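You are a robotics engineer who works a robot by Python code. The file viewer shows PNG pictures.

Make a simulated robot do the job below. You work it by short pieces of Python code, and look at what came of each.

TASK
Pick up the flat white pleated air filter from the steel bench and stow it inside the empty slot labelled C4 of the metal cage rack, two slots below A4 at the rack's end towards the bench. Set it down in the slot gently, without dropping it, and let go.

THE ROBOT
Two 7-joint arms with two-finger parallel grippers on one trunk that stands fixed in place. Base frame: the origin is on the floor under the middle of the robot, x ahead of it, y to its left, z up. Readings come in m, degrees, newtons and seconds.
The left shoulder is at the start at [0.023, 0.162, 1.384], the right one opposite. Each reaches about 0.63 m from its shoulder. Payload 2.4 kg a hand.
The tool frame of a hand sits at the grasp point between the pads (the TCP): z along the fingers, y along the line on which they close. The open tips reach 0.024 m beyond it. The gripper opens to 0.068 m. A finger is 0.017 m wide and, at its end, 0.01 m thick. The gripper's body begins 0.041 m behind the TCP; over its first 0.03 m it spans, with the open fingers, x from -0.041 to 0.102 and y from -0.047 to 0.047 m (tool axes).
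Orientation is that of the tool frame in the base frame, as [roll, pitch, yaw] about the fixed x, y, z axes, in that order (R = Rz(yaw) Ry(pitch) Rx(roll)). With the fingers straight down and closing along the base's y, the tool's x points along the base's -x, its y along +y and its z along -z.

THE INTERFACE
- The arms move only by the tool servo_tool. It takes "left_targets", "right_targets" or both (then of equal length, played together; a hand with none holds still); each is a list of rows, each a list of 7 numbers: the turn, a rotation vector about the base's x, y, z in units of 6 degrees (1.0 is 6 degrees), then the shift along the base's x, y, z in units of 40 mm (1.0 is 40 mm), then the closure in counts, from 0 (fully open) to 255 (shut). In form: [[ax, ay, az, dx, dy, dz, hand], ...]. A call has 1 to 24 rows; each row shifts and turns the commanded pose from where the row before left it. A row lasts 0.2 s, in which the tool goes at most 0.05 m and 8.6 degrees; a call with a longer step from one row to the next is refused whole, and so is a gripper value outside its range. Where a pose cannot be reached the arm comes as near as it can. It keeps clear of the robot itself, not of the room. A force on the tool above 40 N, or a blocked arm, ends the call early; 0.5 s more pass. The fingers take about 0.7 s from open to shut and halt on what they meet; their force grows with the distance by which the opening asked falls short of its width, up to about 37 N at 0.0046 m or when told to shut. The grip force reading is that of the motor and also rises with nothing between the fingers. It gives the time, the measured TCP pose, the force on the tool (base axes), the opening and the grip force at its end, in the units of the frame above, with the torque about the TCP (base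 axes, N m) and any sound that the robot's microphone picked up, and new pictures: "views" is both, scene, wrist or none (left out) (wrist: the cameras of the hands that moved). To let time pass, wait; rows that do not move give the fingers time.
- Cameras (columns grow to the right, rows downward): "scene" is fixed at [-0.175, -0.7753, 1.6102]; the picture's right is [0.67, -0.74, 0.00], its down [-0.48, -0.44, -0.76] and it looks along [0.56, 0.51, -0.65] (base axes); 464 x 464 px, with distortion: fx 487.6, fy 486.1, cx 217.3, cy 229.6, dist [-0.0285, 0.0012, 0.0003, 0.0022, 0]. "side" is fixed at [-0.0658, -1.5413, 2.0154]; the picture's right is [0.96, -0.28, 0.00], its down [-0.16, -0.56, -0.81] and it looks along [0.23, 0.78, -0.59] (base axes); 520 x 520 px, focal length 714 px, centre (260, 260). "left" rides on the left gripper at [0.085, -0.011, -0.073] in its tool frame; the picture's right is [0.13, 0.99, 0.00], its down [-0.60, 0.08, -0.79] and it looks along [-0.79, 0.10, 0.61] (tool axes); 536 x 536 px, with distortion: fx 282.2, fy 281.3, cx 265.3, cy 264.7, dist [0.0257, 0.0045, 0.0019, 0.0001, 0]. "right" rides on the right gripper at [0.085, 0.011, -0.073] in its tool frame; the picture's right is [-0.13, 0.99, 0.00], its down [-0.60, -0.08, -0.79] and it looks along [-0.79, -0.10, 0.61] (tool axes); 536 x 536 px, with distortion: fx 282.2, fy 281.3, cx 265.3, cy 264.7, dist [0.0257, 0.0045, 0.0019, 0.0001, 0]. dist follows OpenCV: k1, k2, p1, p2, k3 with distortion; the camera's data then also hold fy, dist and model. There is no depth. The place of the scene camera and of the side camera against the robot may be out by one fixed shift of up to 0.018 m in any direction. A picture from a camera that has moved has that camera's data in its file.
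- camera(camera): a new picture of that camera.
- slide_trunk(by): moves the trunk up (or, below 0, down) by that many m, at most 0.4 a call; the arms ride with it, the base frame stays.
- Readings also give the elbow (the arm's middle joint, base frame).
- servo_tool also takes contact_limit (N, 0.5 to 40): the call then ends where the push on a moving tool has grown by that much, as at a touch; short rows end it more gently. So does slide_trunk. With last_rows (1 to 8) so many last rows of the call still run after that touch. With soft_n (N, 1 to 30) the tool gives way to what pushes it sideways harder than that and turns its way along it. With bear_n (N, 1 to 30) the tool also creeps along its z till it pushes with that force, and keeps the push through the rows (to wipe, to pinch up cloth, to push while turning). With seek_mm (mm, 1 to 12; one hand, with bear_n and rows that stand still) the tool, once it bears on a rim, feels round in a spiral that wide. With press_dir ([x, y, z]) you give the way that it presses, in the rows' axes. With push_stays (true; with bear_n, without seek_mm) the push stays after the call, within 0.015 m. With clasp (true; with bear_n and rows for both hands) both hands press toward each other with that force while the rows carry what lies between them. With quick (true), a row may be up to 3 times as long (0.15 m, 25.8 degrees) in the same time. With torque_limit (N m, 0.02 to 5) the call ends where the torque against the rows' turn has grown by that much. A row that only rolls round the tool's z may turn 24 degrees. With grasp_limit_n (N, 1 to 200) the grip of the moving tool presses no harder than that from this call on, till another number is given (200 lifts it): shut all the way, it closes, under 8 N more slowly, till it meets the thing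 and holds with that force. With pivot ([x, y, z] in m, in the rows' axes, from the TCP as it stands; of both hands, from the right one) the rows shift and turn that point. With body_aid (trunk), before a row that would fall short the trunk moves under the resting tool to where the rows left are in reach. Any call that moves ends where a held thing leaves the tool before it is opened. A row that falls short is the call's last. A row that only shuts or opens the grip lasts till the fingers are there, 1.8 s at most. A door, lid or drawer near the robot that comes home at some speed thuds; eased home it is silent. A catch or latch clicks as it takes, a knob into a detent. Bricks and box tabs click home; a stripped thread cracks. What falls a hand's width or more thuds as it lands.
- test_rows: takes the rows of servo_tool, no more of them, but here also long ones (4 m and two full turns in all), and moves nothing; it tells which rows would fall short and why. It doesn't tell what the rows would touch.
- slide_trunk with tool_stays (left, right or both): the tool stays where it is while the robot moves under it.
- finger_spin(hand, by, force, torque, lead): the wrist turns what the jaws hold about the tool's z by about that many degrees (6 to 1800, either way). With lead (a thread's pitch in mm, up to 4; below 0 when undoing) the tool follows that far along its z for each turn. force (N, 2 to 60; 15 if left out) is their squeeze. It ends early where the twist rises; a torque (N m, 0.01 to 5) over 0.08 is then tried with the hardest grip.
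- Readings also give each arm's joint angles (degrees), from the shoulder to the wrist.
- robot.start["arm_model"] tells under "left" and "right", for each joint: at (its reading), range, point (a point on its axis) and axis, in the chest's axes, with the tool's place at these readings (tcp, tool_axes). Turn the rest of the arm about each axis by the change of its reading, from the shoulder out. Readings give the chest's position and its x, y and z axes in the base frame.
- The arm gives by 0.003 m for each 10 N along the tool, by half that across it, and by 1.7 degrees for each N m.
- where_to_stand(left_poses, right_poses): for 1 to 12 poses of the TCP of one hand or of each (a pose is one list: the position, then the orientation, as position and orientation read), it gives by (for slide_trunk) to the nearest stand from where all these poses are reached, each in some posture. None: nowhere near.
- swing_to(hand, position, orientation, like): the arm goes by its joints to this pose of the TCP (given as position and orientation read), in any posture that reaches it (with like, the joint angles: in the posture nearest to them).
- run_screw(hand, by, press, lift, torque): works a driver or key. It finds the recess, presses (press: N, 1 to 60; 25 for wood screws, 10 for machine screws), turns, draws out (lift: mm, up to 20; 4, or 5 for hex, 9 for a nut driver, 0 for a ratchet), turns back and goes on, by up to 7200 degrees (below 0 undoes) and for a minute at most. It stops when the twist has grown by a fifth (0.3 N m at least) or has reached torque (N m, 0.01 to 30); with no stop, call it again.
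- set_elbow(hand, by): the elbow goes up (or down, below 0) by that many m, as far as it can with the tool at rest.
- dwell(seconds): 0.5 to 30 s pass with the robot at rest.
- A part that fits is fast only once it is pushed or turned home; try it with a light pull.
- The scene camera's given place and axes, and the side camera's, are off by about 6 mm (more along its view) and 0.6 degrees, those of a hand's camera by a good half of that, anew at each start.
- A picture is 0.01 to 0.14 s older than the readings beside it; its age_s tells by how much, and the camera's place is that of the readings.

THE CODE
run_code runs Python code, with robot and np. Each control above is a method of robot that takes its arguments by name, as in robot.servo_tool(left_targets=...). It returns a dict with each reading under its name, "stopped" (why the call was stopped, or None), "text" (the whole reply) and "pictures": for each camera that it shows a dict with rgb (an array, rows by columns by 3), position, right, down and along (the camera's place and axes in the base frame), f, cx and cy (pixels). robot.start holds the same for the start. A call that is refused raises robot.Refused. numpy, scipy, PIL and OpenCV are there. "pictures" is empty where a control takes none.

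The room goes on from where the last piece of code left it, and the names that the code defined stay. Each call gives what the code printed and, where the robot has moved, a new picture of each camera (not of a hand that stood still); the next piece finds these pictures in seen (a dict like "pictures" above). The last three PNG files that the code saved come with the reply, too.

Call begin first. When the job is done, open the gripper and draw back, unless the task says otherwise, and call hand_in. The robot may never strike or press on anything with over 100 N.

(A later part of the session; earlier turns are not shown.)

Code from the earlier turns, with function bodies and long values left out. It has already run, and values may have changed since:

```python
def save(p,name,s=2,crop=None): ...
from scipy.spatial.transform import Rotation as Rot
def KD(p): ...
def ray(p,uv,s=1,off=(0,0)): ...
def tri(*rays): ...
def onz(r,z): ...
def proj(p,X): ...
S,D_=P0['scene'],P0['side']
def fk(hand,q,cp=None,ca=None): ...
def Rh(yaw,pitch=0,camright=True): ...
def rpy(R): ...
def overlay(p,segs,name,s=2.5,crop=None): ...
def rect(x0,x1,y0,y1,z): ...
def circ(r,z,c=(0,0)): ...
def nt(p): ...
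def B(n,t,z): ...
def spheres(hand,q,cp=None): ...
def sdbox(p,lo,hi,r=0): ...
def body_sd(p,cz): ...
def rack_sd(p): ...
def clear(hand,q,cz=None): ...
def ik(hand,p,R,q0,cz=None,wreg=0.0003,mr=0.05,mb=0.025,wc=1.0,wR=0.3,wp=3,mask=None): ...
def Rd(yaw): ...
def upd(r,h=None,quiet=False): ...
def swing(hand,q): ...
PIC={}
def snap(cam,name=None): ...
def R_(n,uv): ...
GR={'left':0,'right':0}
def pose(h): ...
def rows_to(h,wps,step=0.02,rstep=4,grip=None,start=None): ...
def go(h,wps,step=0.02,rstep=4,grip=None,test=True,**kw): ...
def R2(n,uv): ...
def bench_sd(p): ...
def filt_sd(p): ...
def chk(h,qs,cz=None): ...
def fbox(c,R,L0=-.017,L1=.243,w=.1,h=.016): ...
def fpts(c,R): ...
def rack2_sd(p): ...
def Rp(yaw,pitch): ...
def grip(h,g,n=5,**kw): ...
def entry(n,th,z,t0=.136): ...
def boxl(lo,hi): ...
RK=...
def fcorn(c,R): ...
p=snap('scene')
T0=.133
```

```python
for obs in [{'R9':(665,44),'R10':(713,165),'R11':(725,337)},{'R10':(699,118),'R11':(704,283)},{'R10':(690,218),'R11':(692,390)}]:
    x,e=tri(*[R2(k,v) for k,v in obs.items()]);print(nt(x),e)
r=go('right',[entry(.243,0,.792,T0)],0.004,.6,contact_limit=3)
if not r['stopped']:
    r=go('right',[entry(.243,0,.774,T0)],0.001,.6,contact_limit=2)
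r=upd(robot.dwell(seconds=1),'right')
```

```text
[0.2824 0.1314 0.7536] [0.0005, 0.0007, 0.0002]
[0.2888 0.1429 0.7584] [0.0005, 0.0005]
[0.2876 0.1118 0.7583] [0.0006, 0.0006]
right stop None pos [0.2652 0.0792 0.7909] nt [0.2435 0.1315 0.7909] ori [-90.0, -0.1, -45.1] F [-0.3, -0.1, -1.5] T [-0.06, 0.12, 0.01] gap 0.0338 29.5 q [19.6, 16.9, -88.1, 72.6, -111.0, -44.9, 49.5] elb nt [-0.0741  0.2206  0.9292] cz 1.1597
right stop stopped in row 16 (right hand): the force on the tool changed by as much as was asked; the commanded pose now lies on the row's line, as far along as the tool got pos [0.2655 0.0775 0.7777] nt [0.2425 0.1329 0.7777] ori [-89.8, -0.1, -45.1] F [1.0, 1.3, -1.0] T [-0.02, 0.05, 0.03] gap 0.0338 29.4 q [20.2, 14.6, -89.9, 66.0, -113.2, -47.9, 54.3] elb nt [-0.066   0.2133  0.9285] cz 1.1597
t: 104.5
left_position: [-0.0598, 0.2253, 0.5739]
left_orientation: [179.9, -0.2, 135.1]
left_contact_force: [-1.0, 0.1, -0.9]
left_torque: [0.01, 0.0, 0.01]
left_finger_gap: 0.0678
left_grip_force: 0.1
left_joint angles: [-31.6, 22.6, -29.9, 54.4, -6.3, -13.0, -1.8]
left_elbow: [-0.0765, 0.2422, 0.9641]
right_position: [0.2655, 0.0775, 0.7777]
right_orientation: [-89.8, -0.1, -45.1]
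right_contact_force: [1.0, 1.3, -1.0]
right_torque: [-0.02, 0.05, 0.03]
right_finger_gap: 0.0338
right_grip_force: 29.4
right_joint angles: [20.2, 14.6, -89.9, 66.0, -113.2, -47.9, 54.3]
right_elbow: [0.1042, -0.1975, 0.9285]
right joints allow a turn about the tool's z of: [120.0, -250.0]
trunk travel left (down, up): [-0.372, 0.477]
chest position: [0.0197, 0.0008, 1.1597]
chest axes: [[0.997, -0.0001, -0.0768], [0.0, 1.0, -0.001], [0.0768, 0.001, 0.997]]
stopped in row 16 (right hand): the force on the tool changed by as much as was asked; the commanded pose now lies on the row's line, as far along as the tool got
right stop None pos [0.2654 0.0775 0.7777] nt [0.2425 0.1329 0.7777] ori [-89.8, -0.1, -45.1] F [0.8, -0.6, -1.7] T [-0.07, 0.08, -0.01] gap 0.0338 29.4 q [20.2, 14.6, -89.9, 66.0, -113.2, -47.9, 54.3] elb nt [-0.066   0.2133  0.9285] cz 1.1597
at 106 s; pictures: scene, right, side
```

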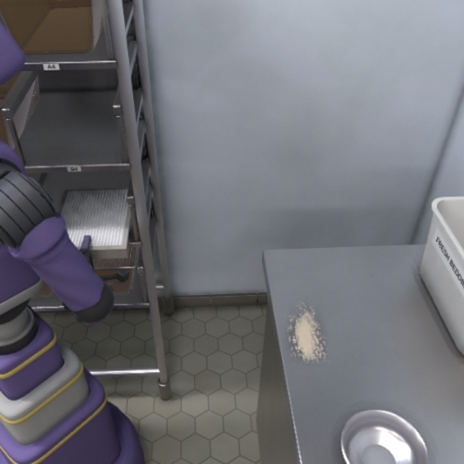

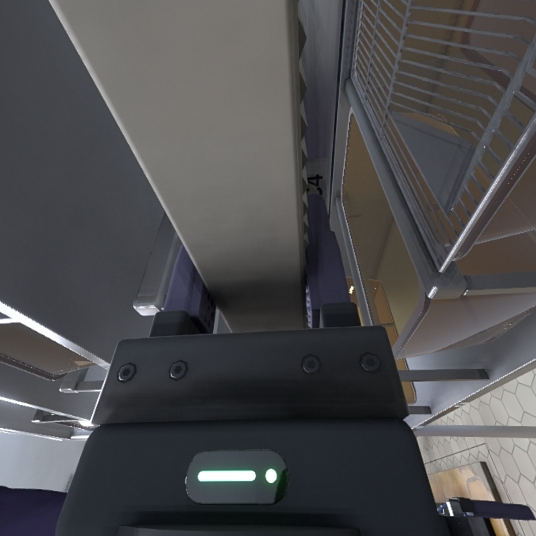

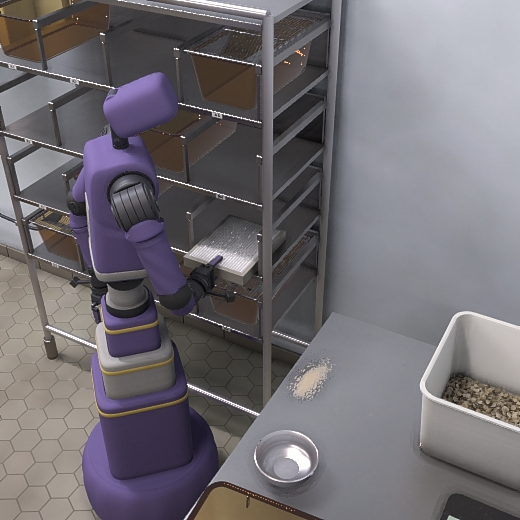

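```python
r=upd(robot.servo_tool(right_targets=[[0,0,0,0,0,-.0005/.04,255]]*3+[[0,0,0,0,0,0,255]]*6),'right')
r=upd(robot.dwell(seconds=1.5),'right')
```

```text
right stop None pos [0.2653 0.0774 0.7774] nt [0.2423 0.1329 0.7774] ori [-89.4, 0.1, -45.1] F [-0.9, -0.8, 4.1] T [0.09, -0.01, 0.05] gap 0.0338 29.5 q [20.3, 14.1, -90.3, 65.0, -113.7, -48.7, 55.2] elb nt [-0.068   0.2097  0.9288] cz 1.1595
right stop None pos [0.2654 0.0775 0.7774] nt [0.2425 0.1329 0.7774] ori [-89.4, 0.1, -45.1] F [-0.2, 0.1, 5.1] T [0.09, -0.03, 0.02] gap 0.0338 29.2 q [20.3, 14.1, -90.2, 65.0, -113.7, -48.7, 55.1] elb nt [-0.068   0.2097  0.9288] cz 1.1595
at 109 s; pictures: scene, side
```

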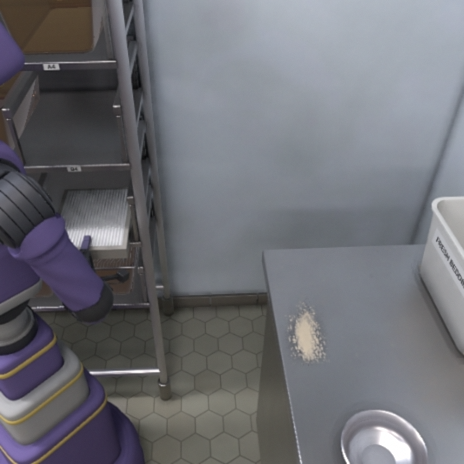

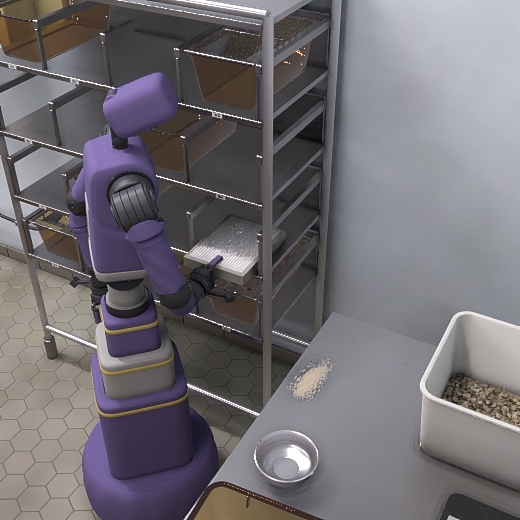

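```python
rv=Rot.from_matrix(Rh(45,0.5)@Rh(45,0).T).as_rotvec(degrees=True)/6
r=upd(robot.servo_tool(right_targets=[[float(x) for x in rv/2]+[0,0,.0005/.04,255]]*2+[[0,0,0,0,0,0,255]]*6),'right')
r=upd(robot.servo_tool(right_targets=[[0,0,0,0,0,0,g] for g in (140,130,122,114,106,98,90,75,60,40,20,0,0,0)]),'right');GR['right']=0
print(r['text'][-300:])
```

```text
right stop None pos [0.2656 0.0773 0.7776] nt [0.2425 0.1331 0.7776] ori [-89.8, -0.1, -45.0] F [-1.6, 1.3, 5.6] T [0.06, -0.08, 0.05] gap 0.0338 29.9 q [20.3, 14.5, -90.0, 65.8, -113.3, -47.9, 54.6] elb nt [-0.0655  0.212   0.9295] cz 1.1595
right stop None pos [0.2663 0.0768 0.7779] nt [0.2426 0.134  0.7779] ori [-89.9, 0.1, -45.0] F [-0.4, 1.5, 1.4] T [-0.01, 0.02, 0.04] gap 0.0682 0.1 q [20.3, 14.8, -89.9, 66.3, -113.1, -47.5, 54.2] elb nt [-0.0682  0.2146  0.9297] cz 1.1588
.3, -113.1, -47.5, 54.2]
right_elbow: [0.1035, -0.2, 0.9297]
right joints allow a turn about the tool's z of: [120.0, -250.0]
trunk travel left (down, up): [-0.372, 0.477]
chest position: [0.0206, 0.0021, 1.1588]
chest axes: [[0.9971, -0.0001, -0.0767], [0.0, 1.0, -0.0009], [0.0767, 0.0009, 0.9971]]
at 114 s; pictures: scene, right, side
```

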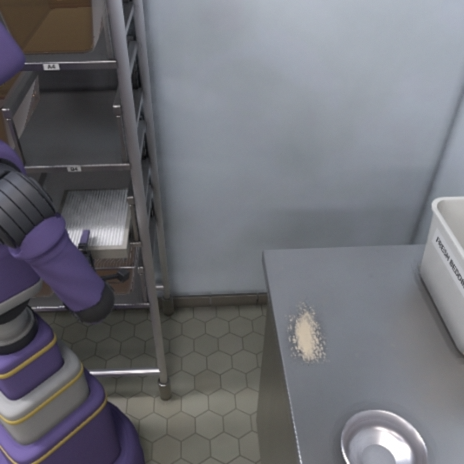

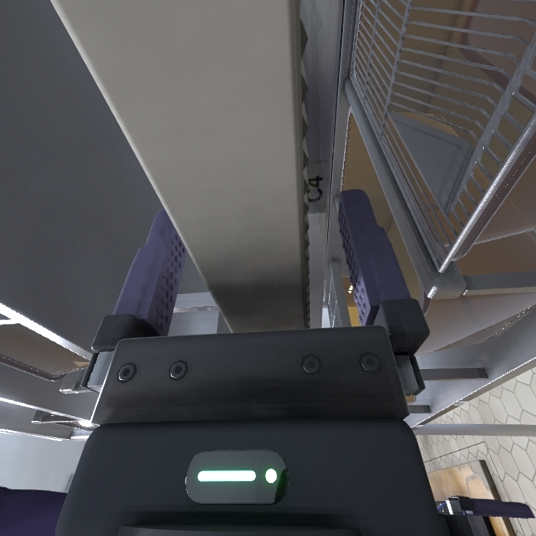

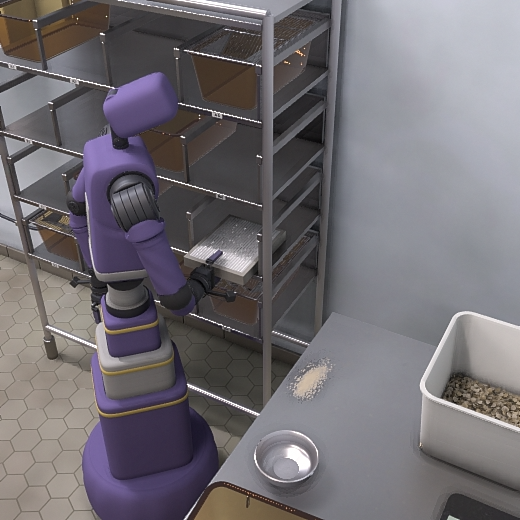

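```python
r=go('right',[(B(.21,.134,.778),Rh(45)),(B(.178,.14,.78),Rh(50))],0.005,2,contact_limit=4)
wp=[(B(.175,.14,.79),Rp(50,10)),(B(.18,.134,.783),Rp(45,10))]
print(robot.test_rows(right_targets=rows_to('right',wp+[(B(.30,.134,.783),Rp(45,10))],10,400))['text'])
```

```text
right stop None pos [0.2241 0.0279 0.777 ] nt [0.1782 0.1387 0.777 ] ori [-90.7, 0.1, -40.1] F [-1.2, 0.1, 0.6] T [0.0, 0.02, -0.01] gap 0.0682 0.0 q [18.7, 28.0, -94.5, 77.9, -117.4, -49.8, 56.1] elb nt [-0.1109  0.242   0.9402] cz 1.1601
every row is in reach
at 118 s; pictures: scene, right, side
```

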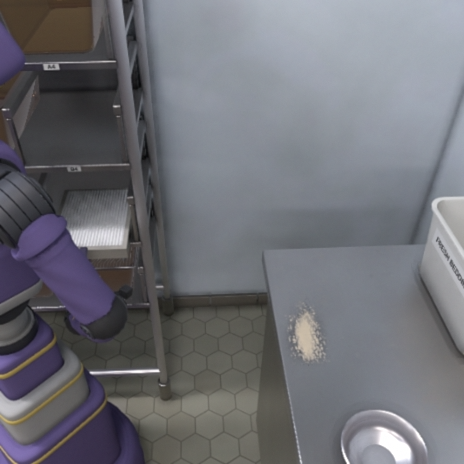

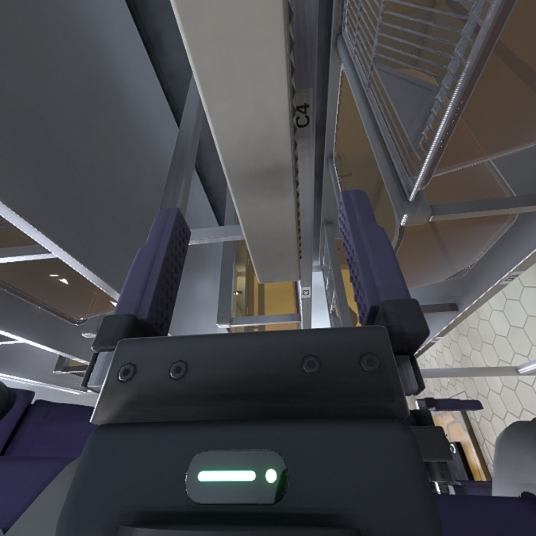

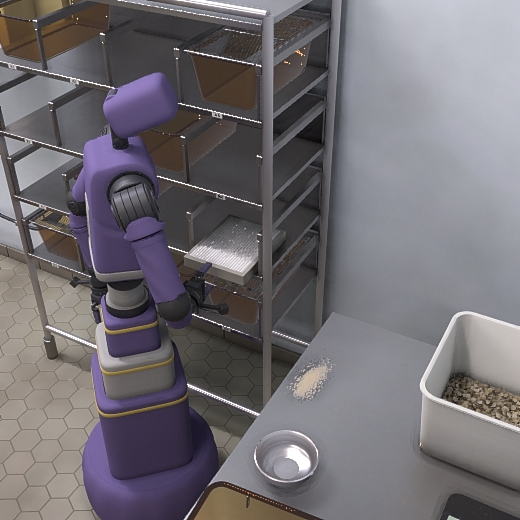

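```python
r=go('right',wp,0.005,4)
p=snap('right','R12');overlay(p,RK,'a.png',2)
```

```text
right stop None pos [0.2219 0.0273 0.7901] nt [0.1762 0.1376 0.7901] ori [179.7, -79.9, 49.0] F [-0.4, 0.1, 0.0] T [0.01, -0.04, -0.01] gap 0.0682 0.0 q [1.9, 31.5, -68.9, 93.9, -119.2, -24.2, -45.3] elb nt [-0.1607  0.2177  0.9417] cz 1.1601
right stop None pos [0.2209 0.0338 0.7855] nt [0.1801 0.1323 0.7855] ori [-179.9, -79.8, 45.3] F [0.5, -0.5, 0.7] T [-0.02, 0.03, 0.0] gap 0.0682 0.1 q [-1.0, 28.3, -66.6, 92.1, -117.9, -25.6, -48.9] elb nt [-0.1599  0.1978  0.9356] cz 1.1582
at 124 s; pictures: scene, right, side, a.png
```

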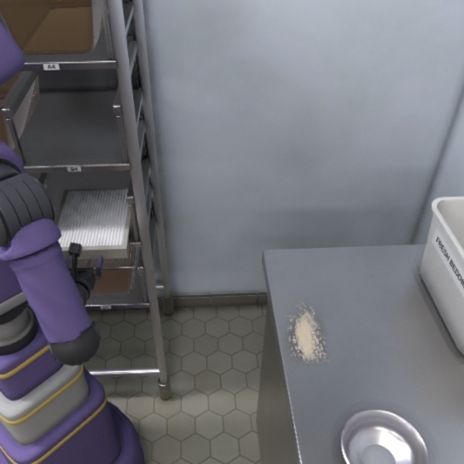

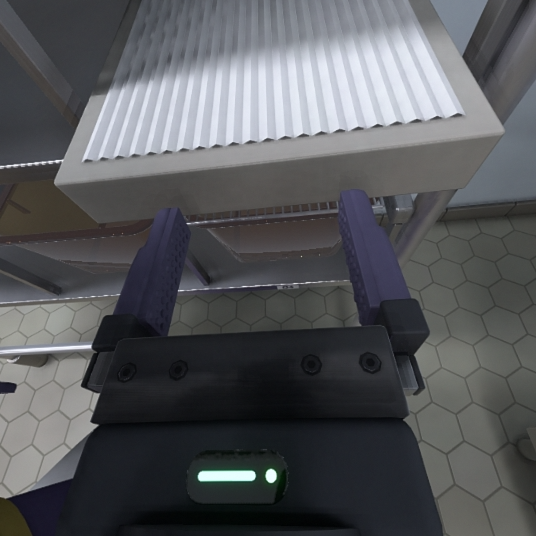

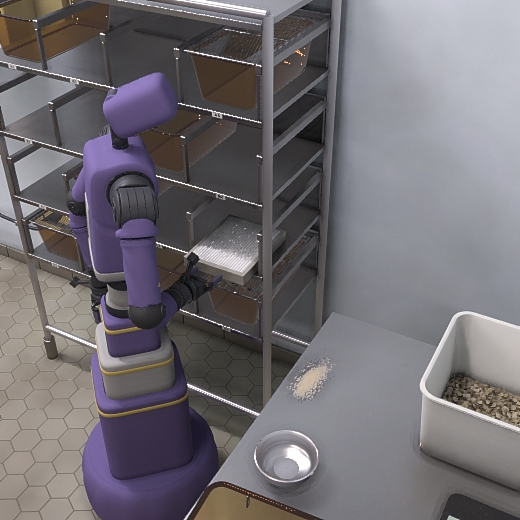

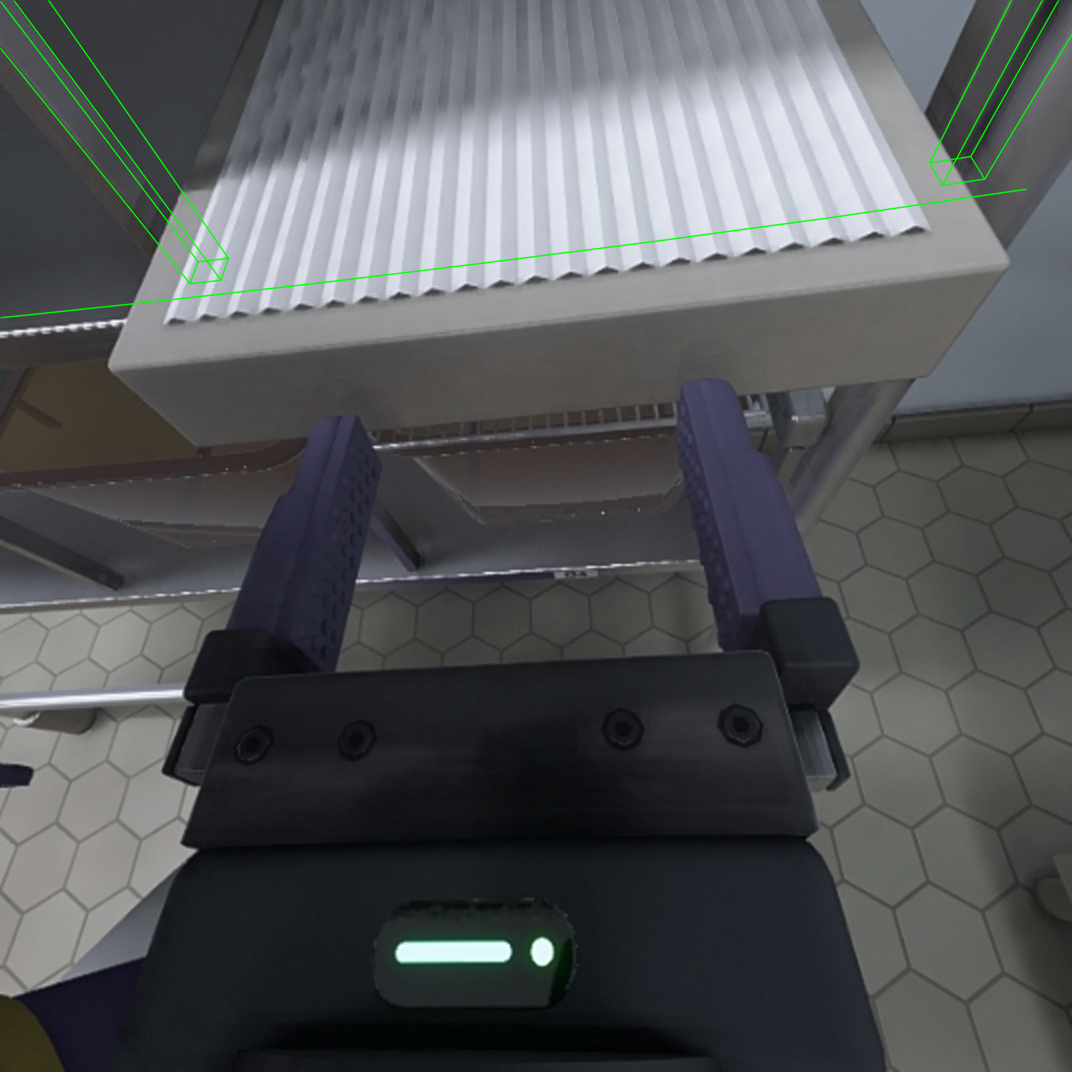

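```python
print([nt(onz(R2('R12',uv),.794)) for uv in [(108,368),(1009,264)]])
r=go('right',[(B(.19,.133,.782),Rp(45,10)),(B(.26,.133,.782),Rp(45,10))],0.004,1,contact_limit=6)
```

```text
[array([0.2194, 0.0329, 0.794 ]), array([0.2198, 0.229 , 0.794 ])]
right stop None pos [0.2778 0.0884 0.7805] nt [0.2589 0.1339 0.7805] ori [179.9, -80.2, 45.1] F [0.8, -0.5, 0.1] T [0.02, 0.02, -0.03] gap 0.0682 0.0 q [8.7, 13.7, -66.0, 77.1, -116.4, -21.3, -48.2] elb nt [-0.0904  0.1855  0.9207] cz 1.16
at 128 s; pictures: scene, right, side
```

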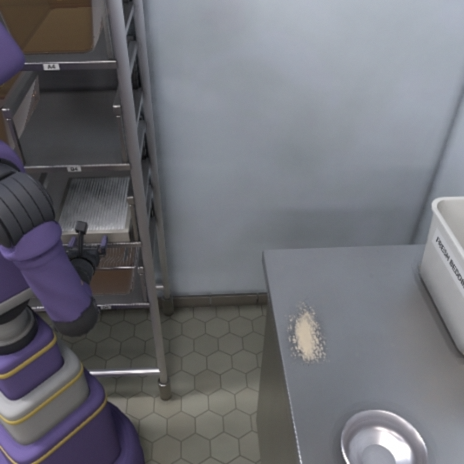

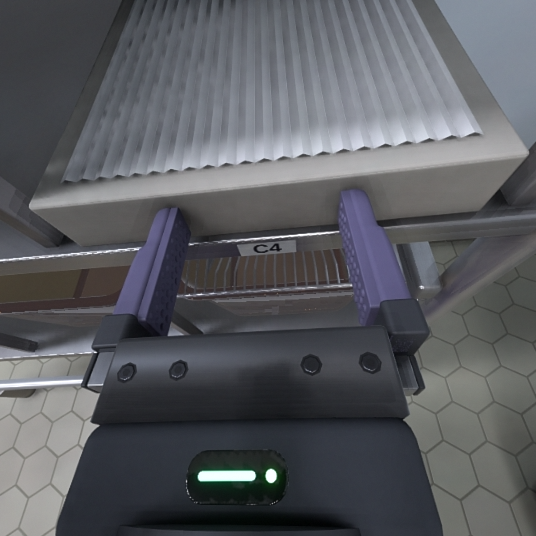

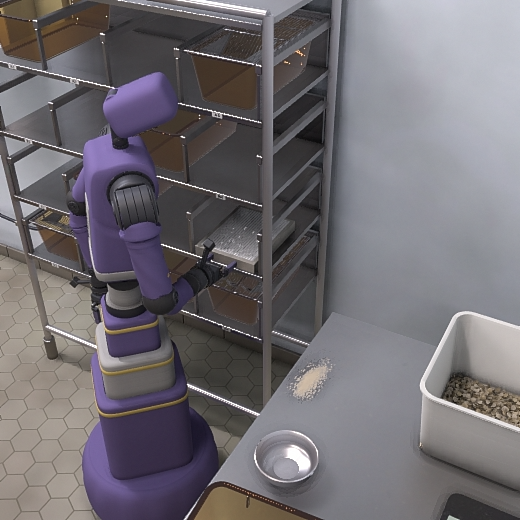

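```python
r=go('right',[(B(.299,.133,.783),Rp(45,10))],0.004,1,contact_limit=6)
r=go('right',[(B(.27,.133,.784),Rp(45,10)),(B(.215,.14,.795),Rp(46,10))],0.006,1)
p=snap('right','R13');overlay(p,RK,'a.png',2)
```

```text
right stop None pos [0.3045 0.1165 0.7846] nt [0.2977 0.1329 0.7846] ori [-179.9, -80.1, 45.2] F [0.1, -0.1, 0.3] T [0.0, -0.01, 0.02] gap 0.0682 0.1 q [14.3, 6.7, -66.4, 68.4, -115.9, -20.2, -46.7] elb nt [-0.0554  0.1833  0.9217] cz 1.16
right stop None pos [0.2528 0.0517 0.7956] nt [0.2153 0.1422 0.7956] ori [-179.9, -79.7, 45.5] F [-0.5, -0.3, 0.4] T [0.0, -0.02, 0.03] gap 0.0682 0.1 q [1.9, 23.4, -63.1, 90.5, -114.1, -19.3, -52.5] elb nt [-0.137   0.1947  0.9296] cz 1.16
at 134 s; pictures: scene, right, side, a.png
```

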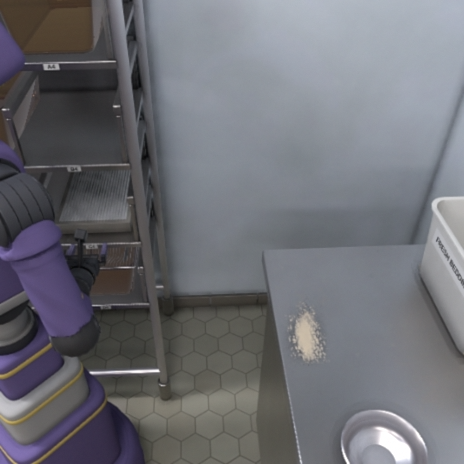

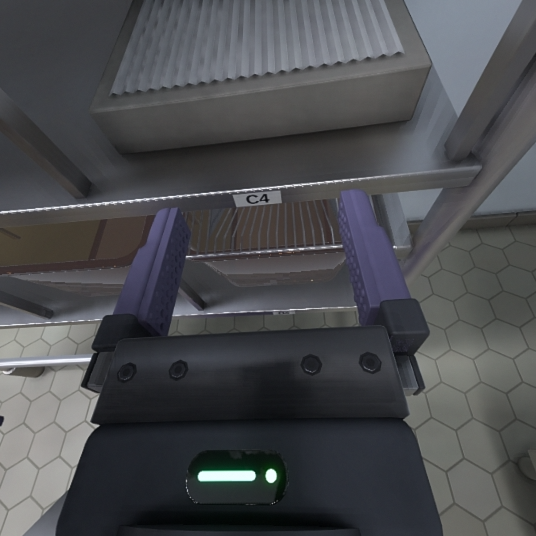

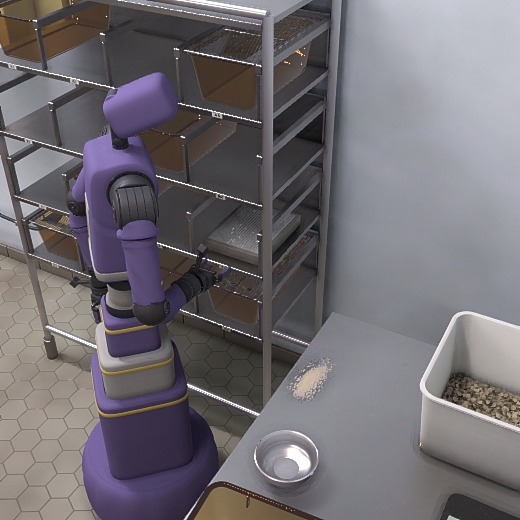

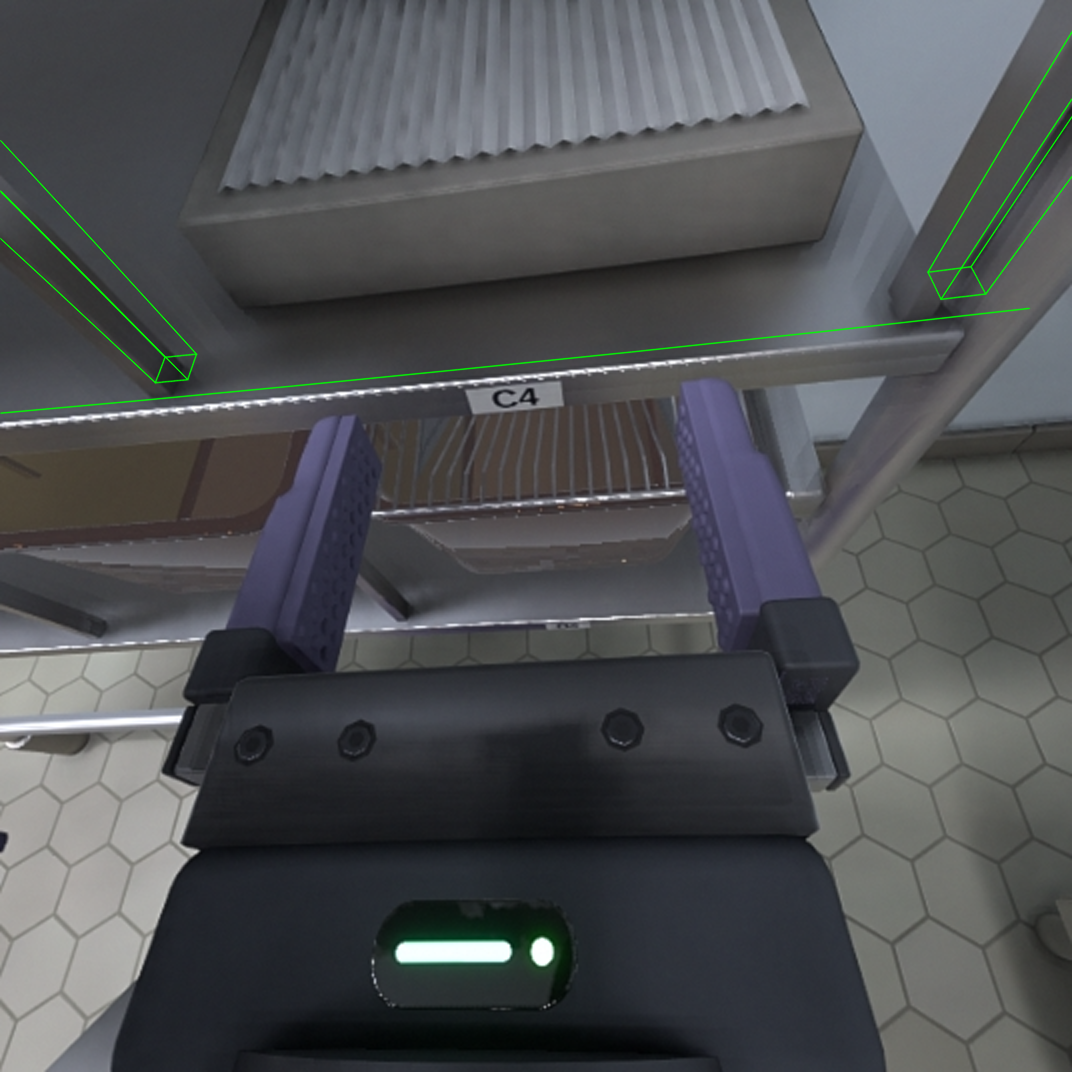

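```python
print('filter bottom corners',[nt(onz(R2('R13',uv),.7605)) for uv in [(246,308),(820,240)]],'shelf edge',nt(onz(R2('R13',(520,374)),.7605)),'posts',[nt(onz(R2('R13',uv),.7605)) for uv in [(190,392),(905,316)]])
r=go('right',[(B(.17,.19,.81),Rp(48,10)),(B(.12,.28,.85),Rp(40,15))],0.012,2)
r=upd(robot.dwell(seconds=2),'right')
p=snap('side');save(p,'a.png',2.5)
save((np.abs(p['rgb'].astype(int)-D_['rgb'].astype(int)).clip(0,85)*3).astype(np.uint8),'b.png',2)
save(snap('scene'),'c.png',2)
```

```text
filter bottom corners [array([0.3233, 0.034 , 0.7605]), array([0.3229, 0.2299, 0.7605])] shelf edge [0.2798 0.1329 0.7605] posts [array([0.2858, 0.0231, 0.7605]), array([0.2866, 0.2446, 0.7605])]
right stop None pos [ 0.2815 -0.1113  0.8489] nt [0.1203 0.2777 0.8489] ori [-180.0, -75.2, 40.0] F [-0.3, -0.3, 1.0] T [-0.01, -0.03, 0.01] gap 0.0682 0.1 q [-0.2, 59.6, -54.1, 113.5, -101.9, -19.7, -42.4] elb nt [-0.2227  0.2824  1.0195] cz 1.1582
right stop None pos [ 0.2814 -0.1113  0.8489] nt [0.1203 0.2777 0.8489] ori [-179.9, -75.2, 40.0] F [-0.2, 0.5, 0.1] T [-0.02, 0.02, -0.01] gap 0.0682 0.0 q [-0.2, 59.6, -54.1, 113.4, -101.9, -19.7, -42.4] elb nt [-0.2227  0.2824  1.0195] cz 1.1582
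at 140 s; pictures: scene, right, side, a.png, b.png, c.png
```

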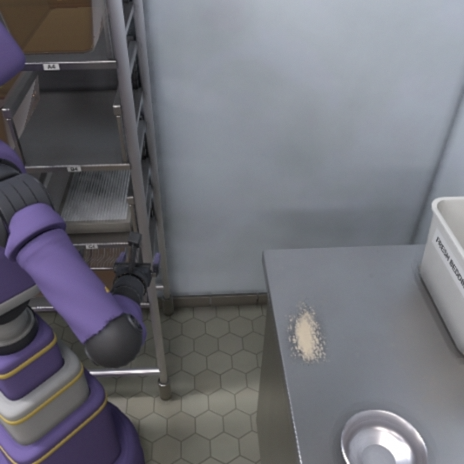

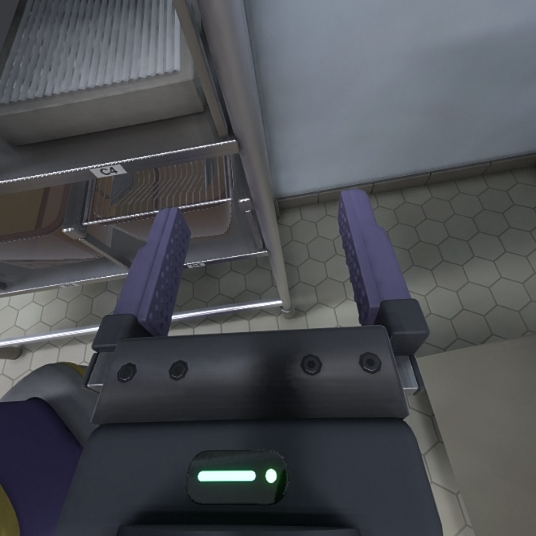

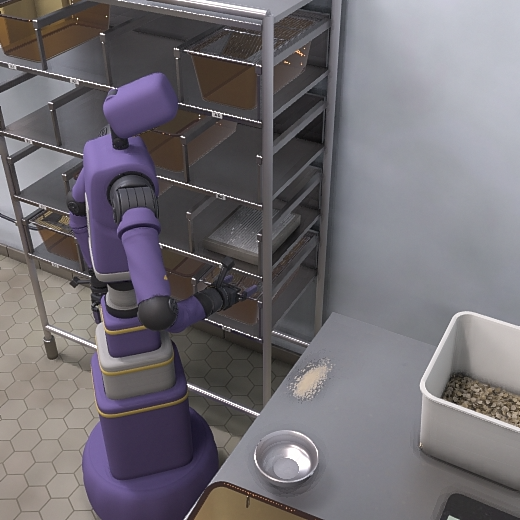

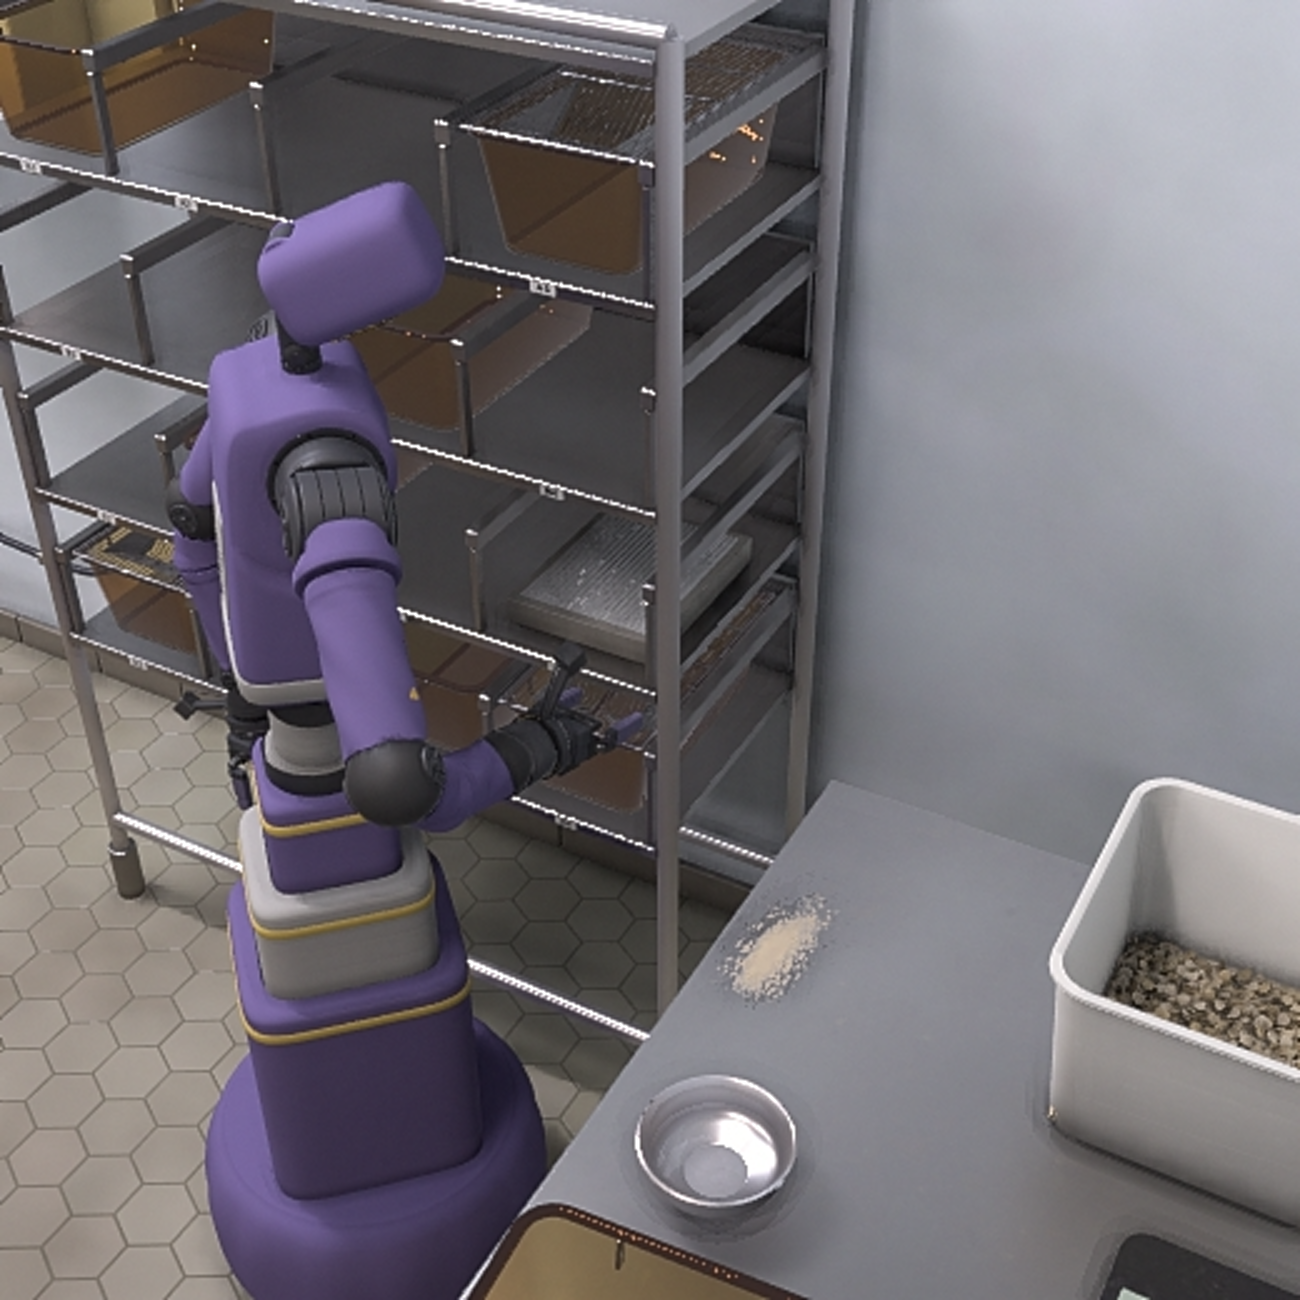

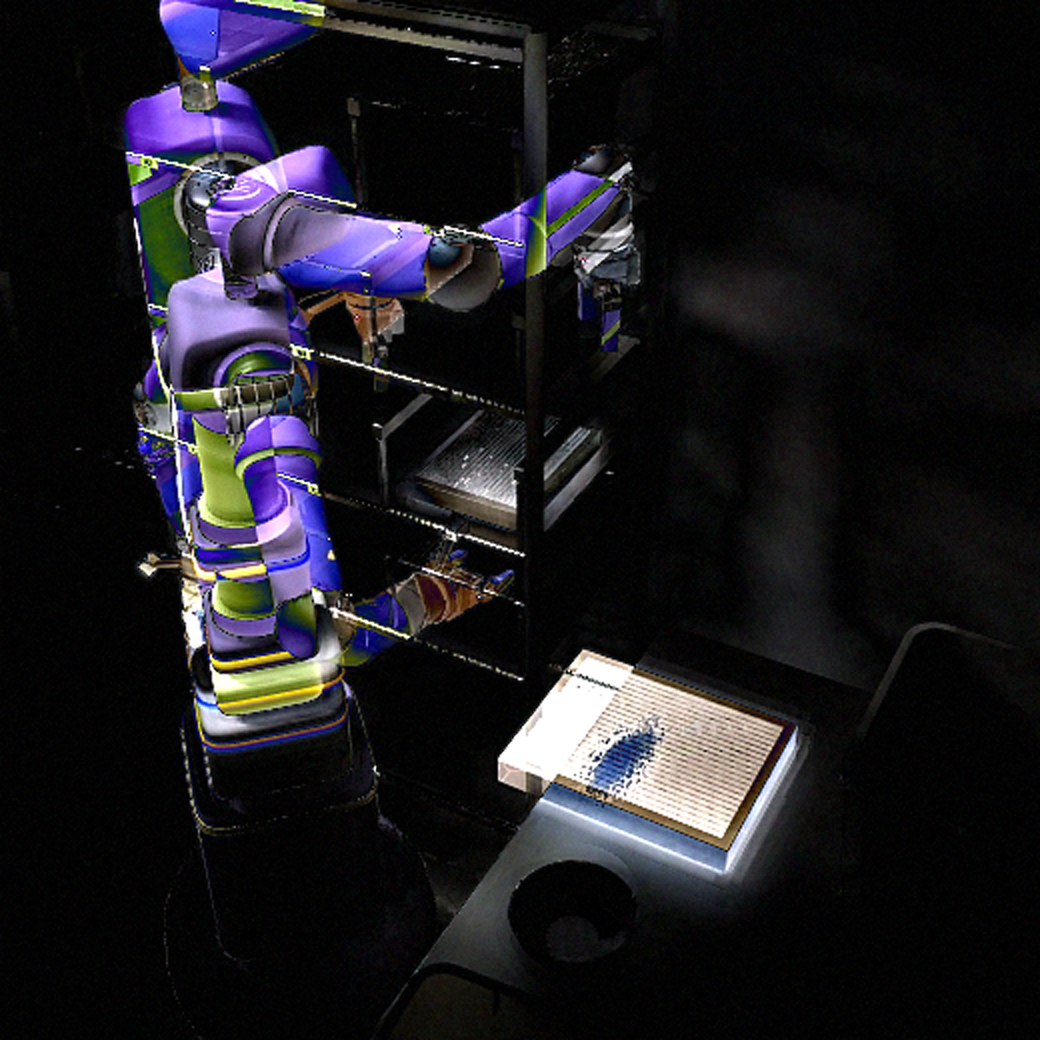

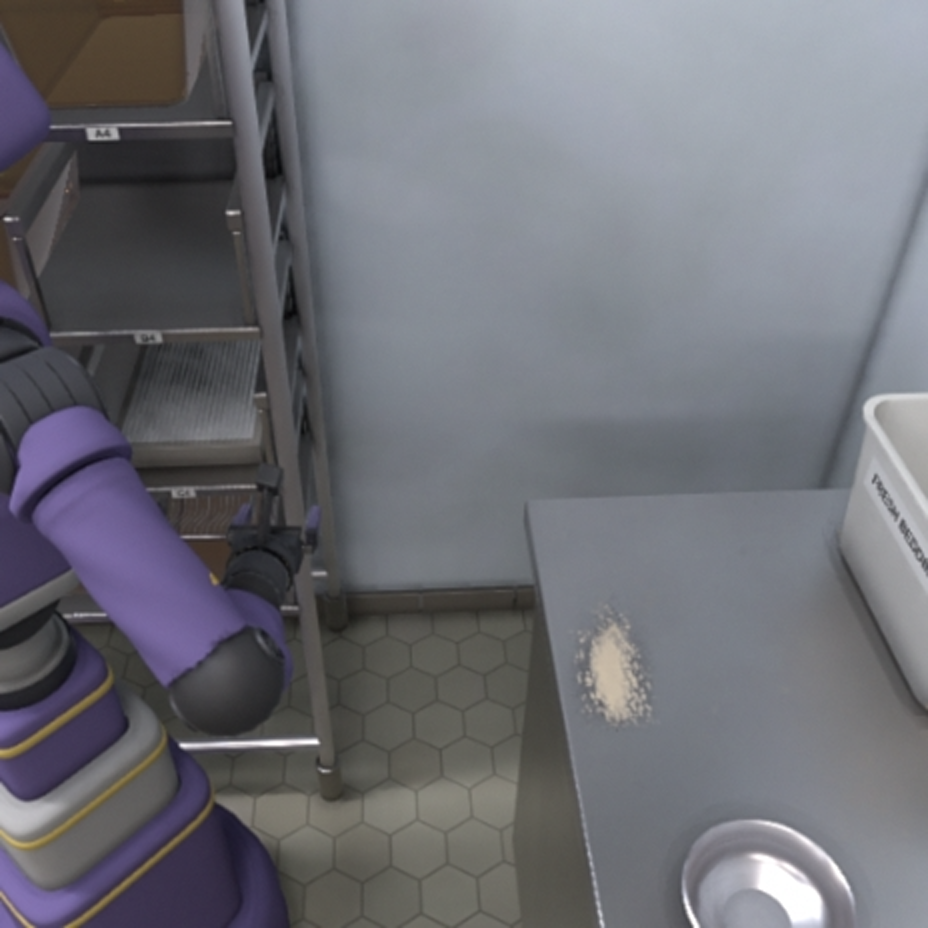

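Request:
hand_in()

```text
Handed in.
```

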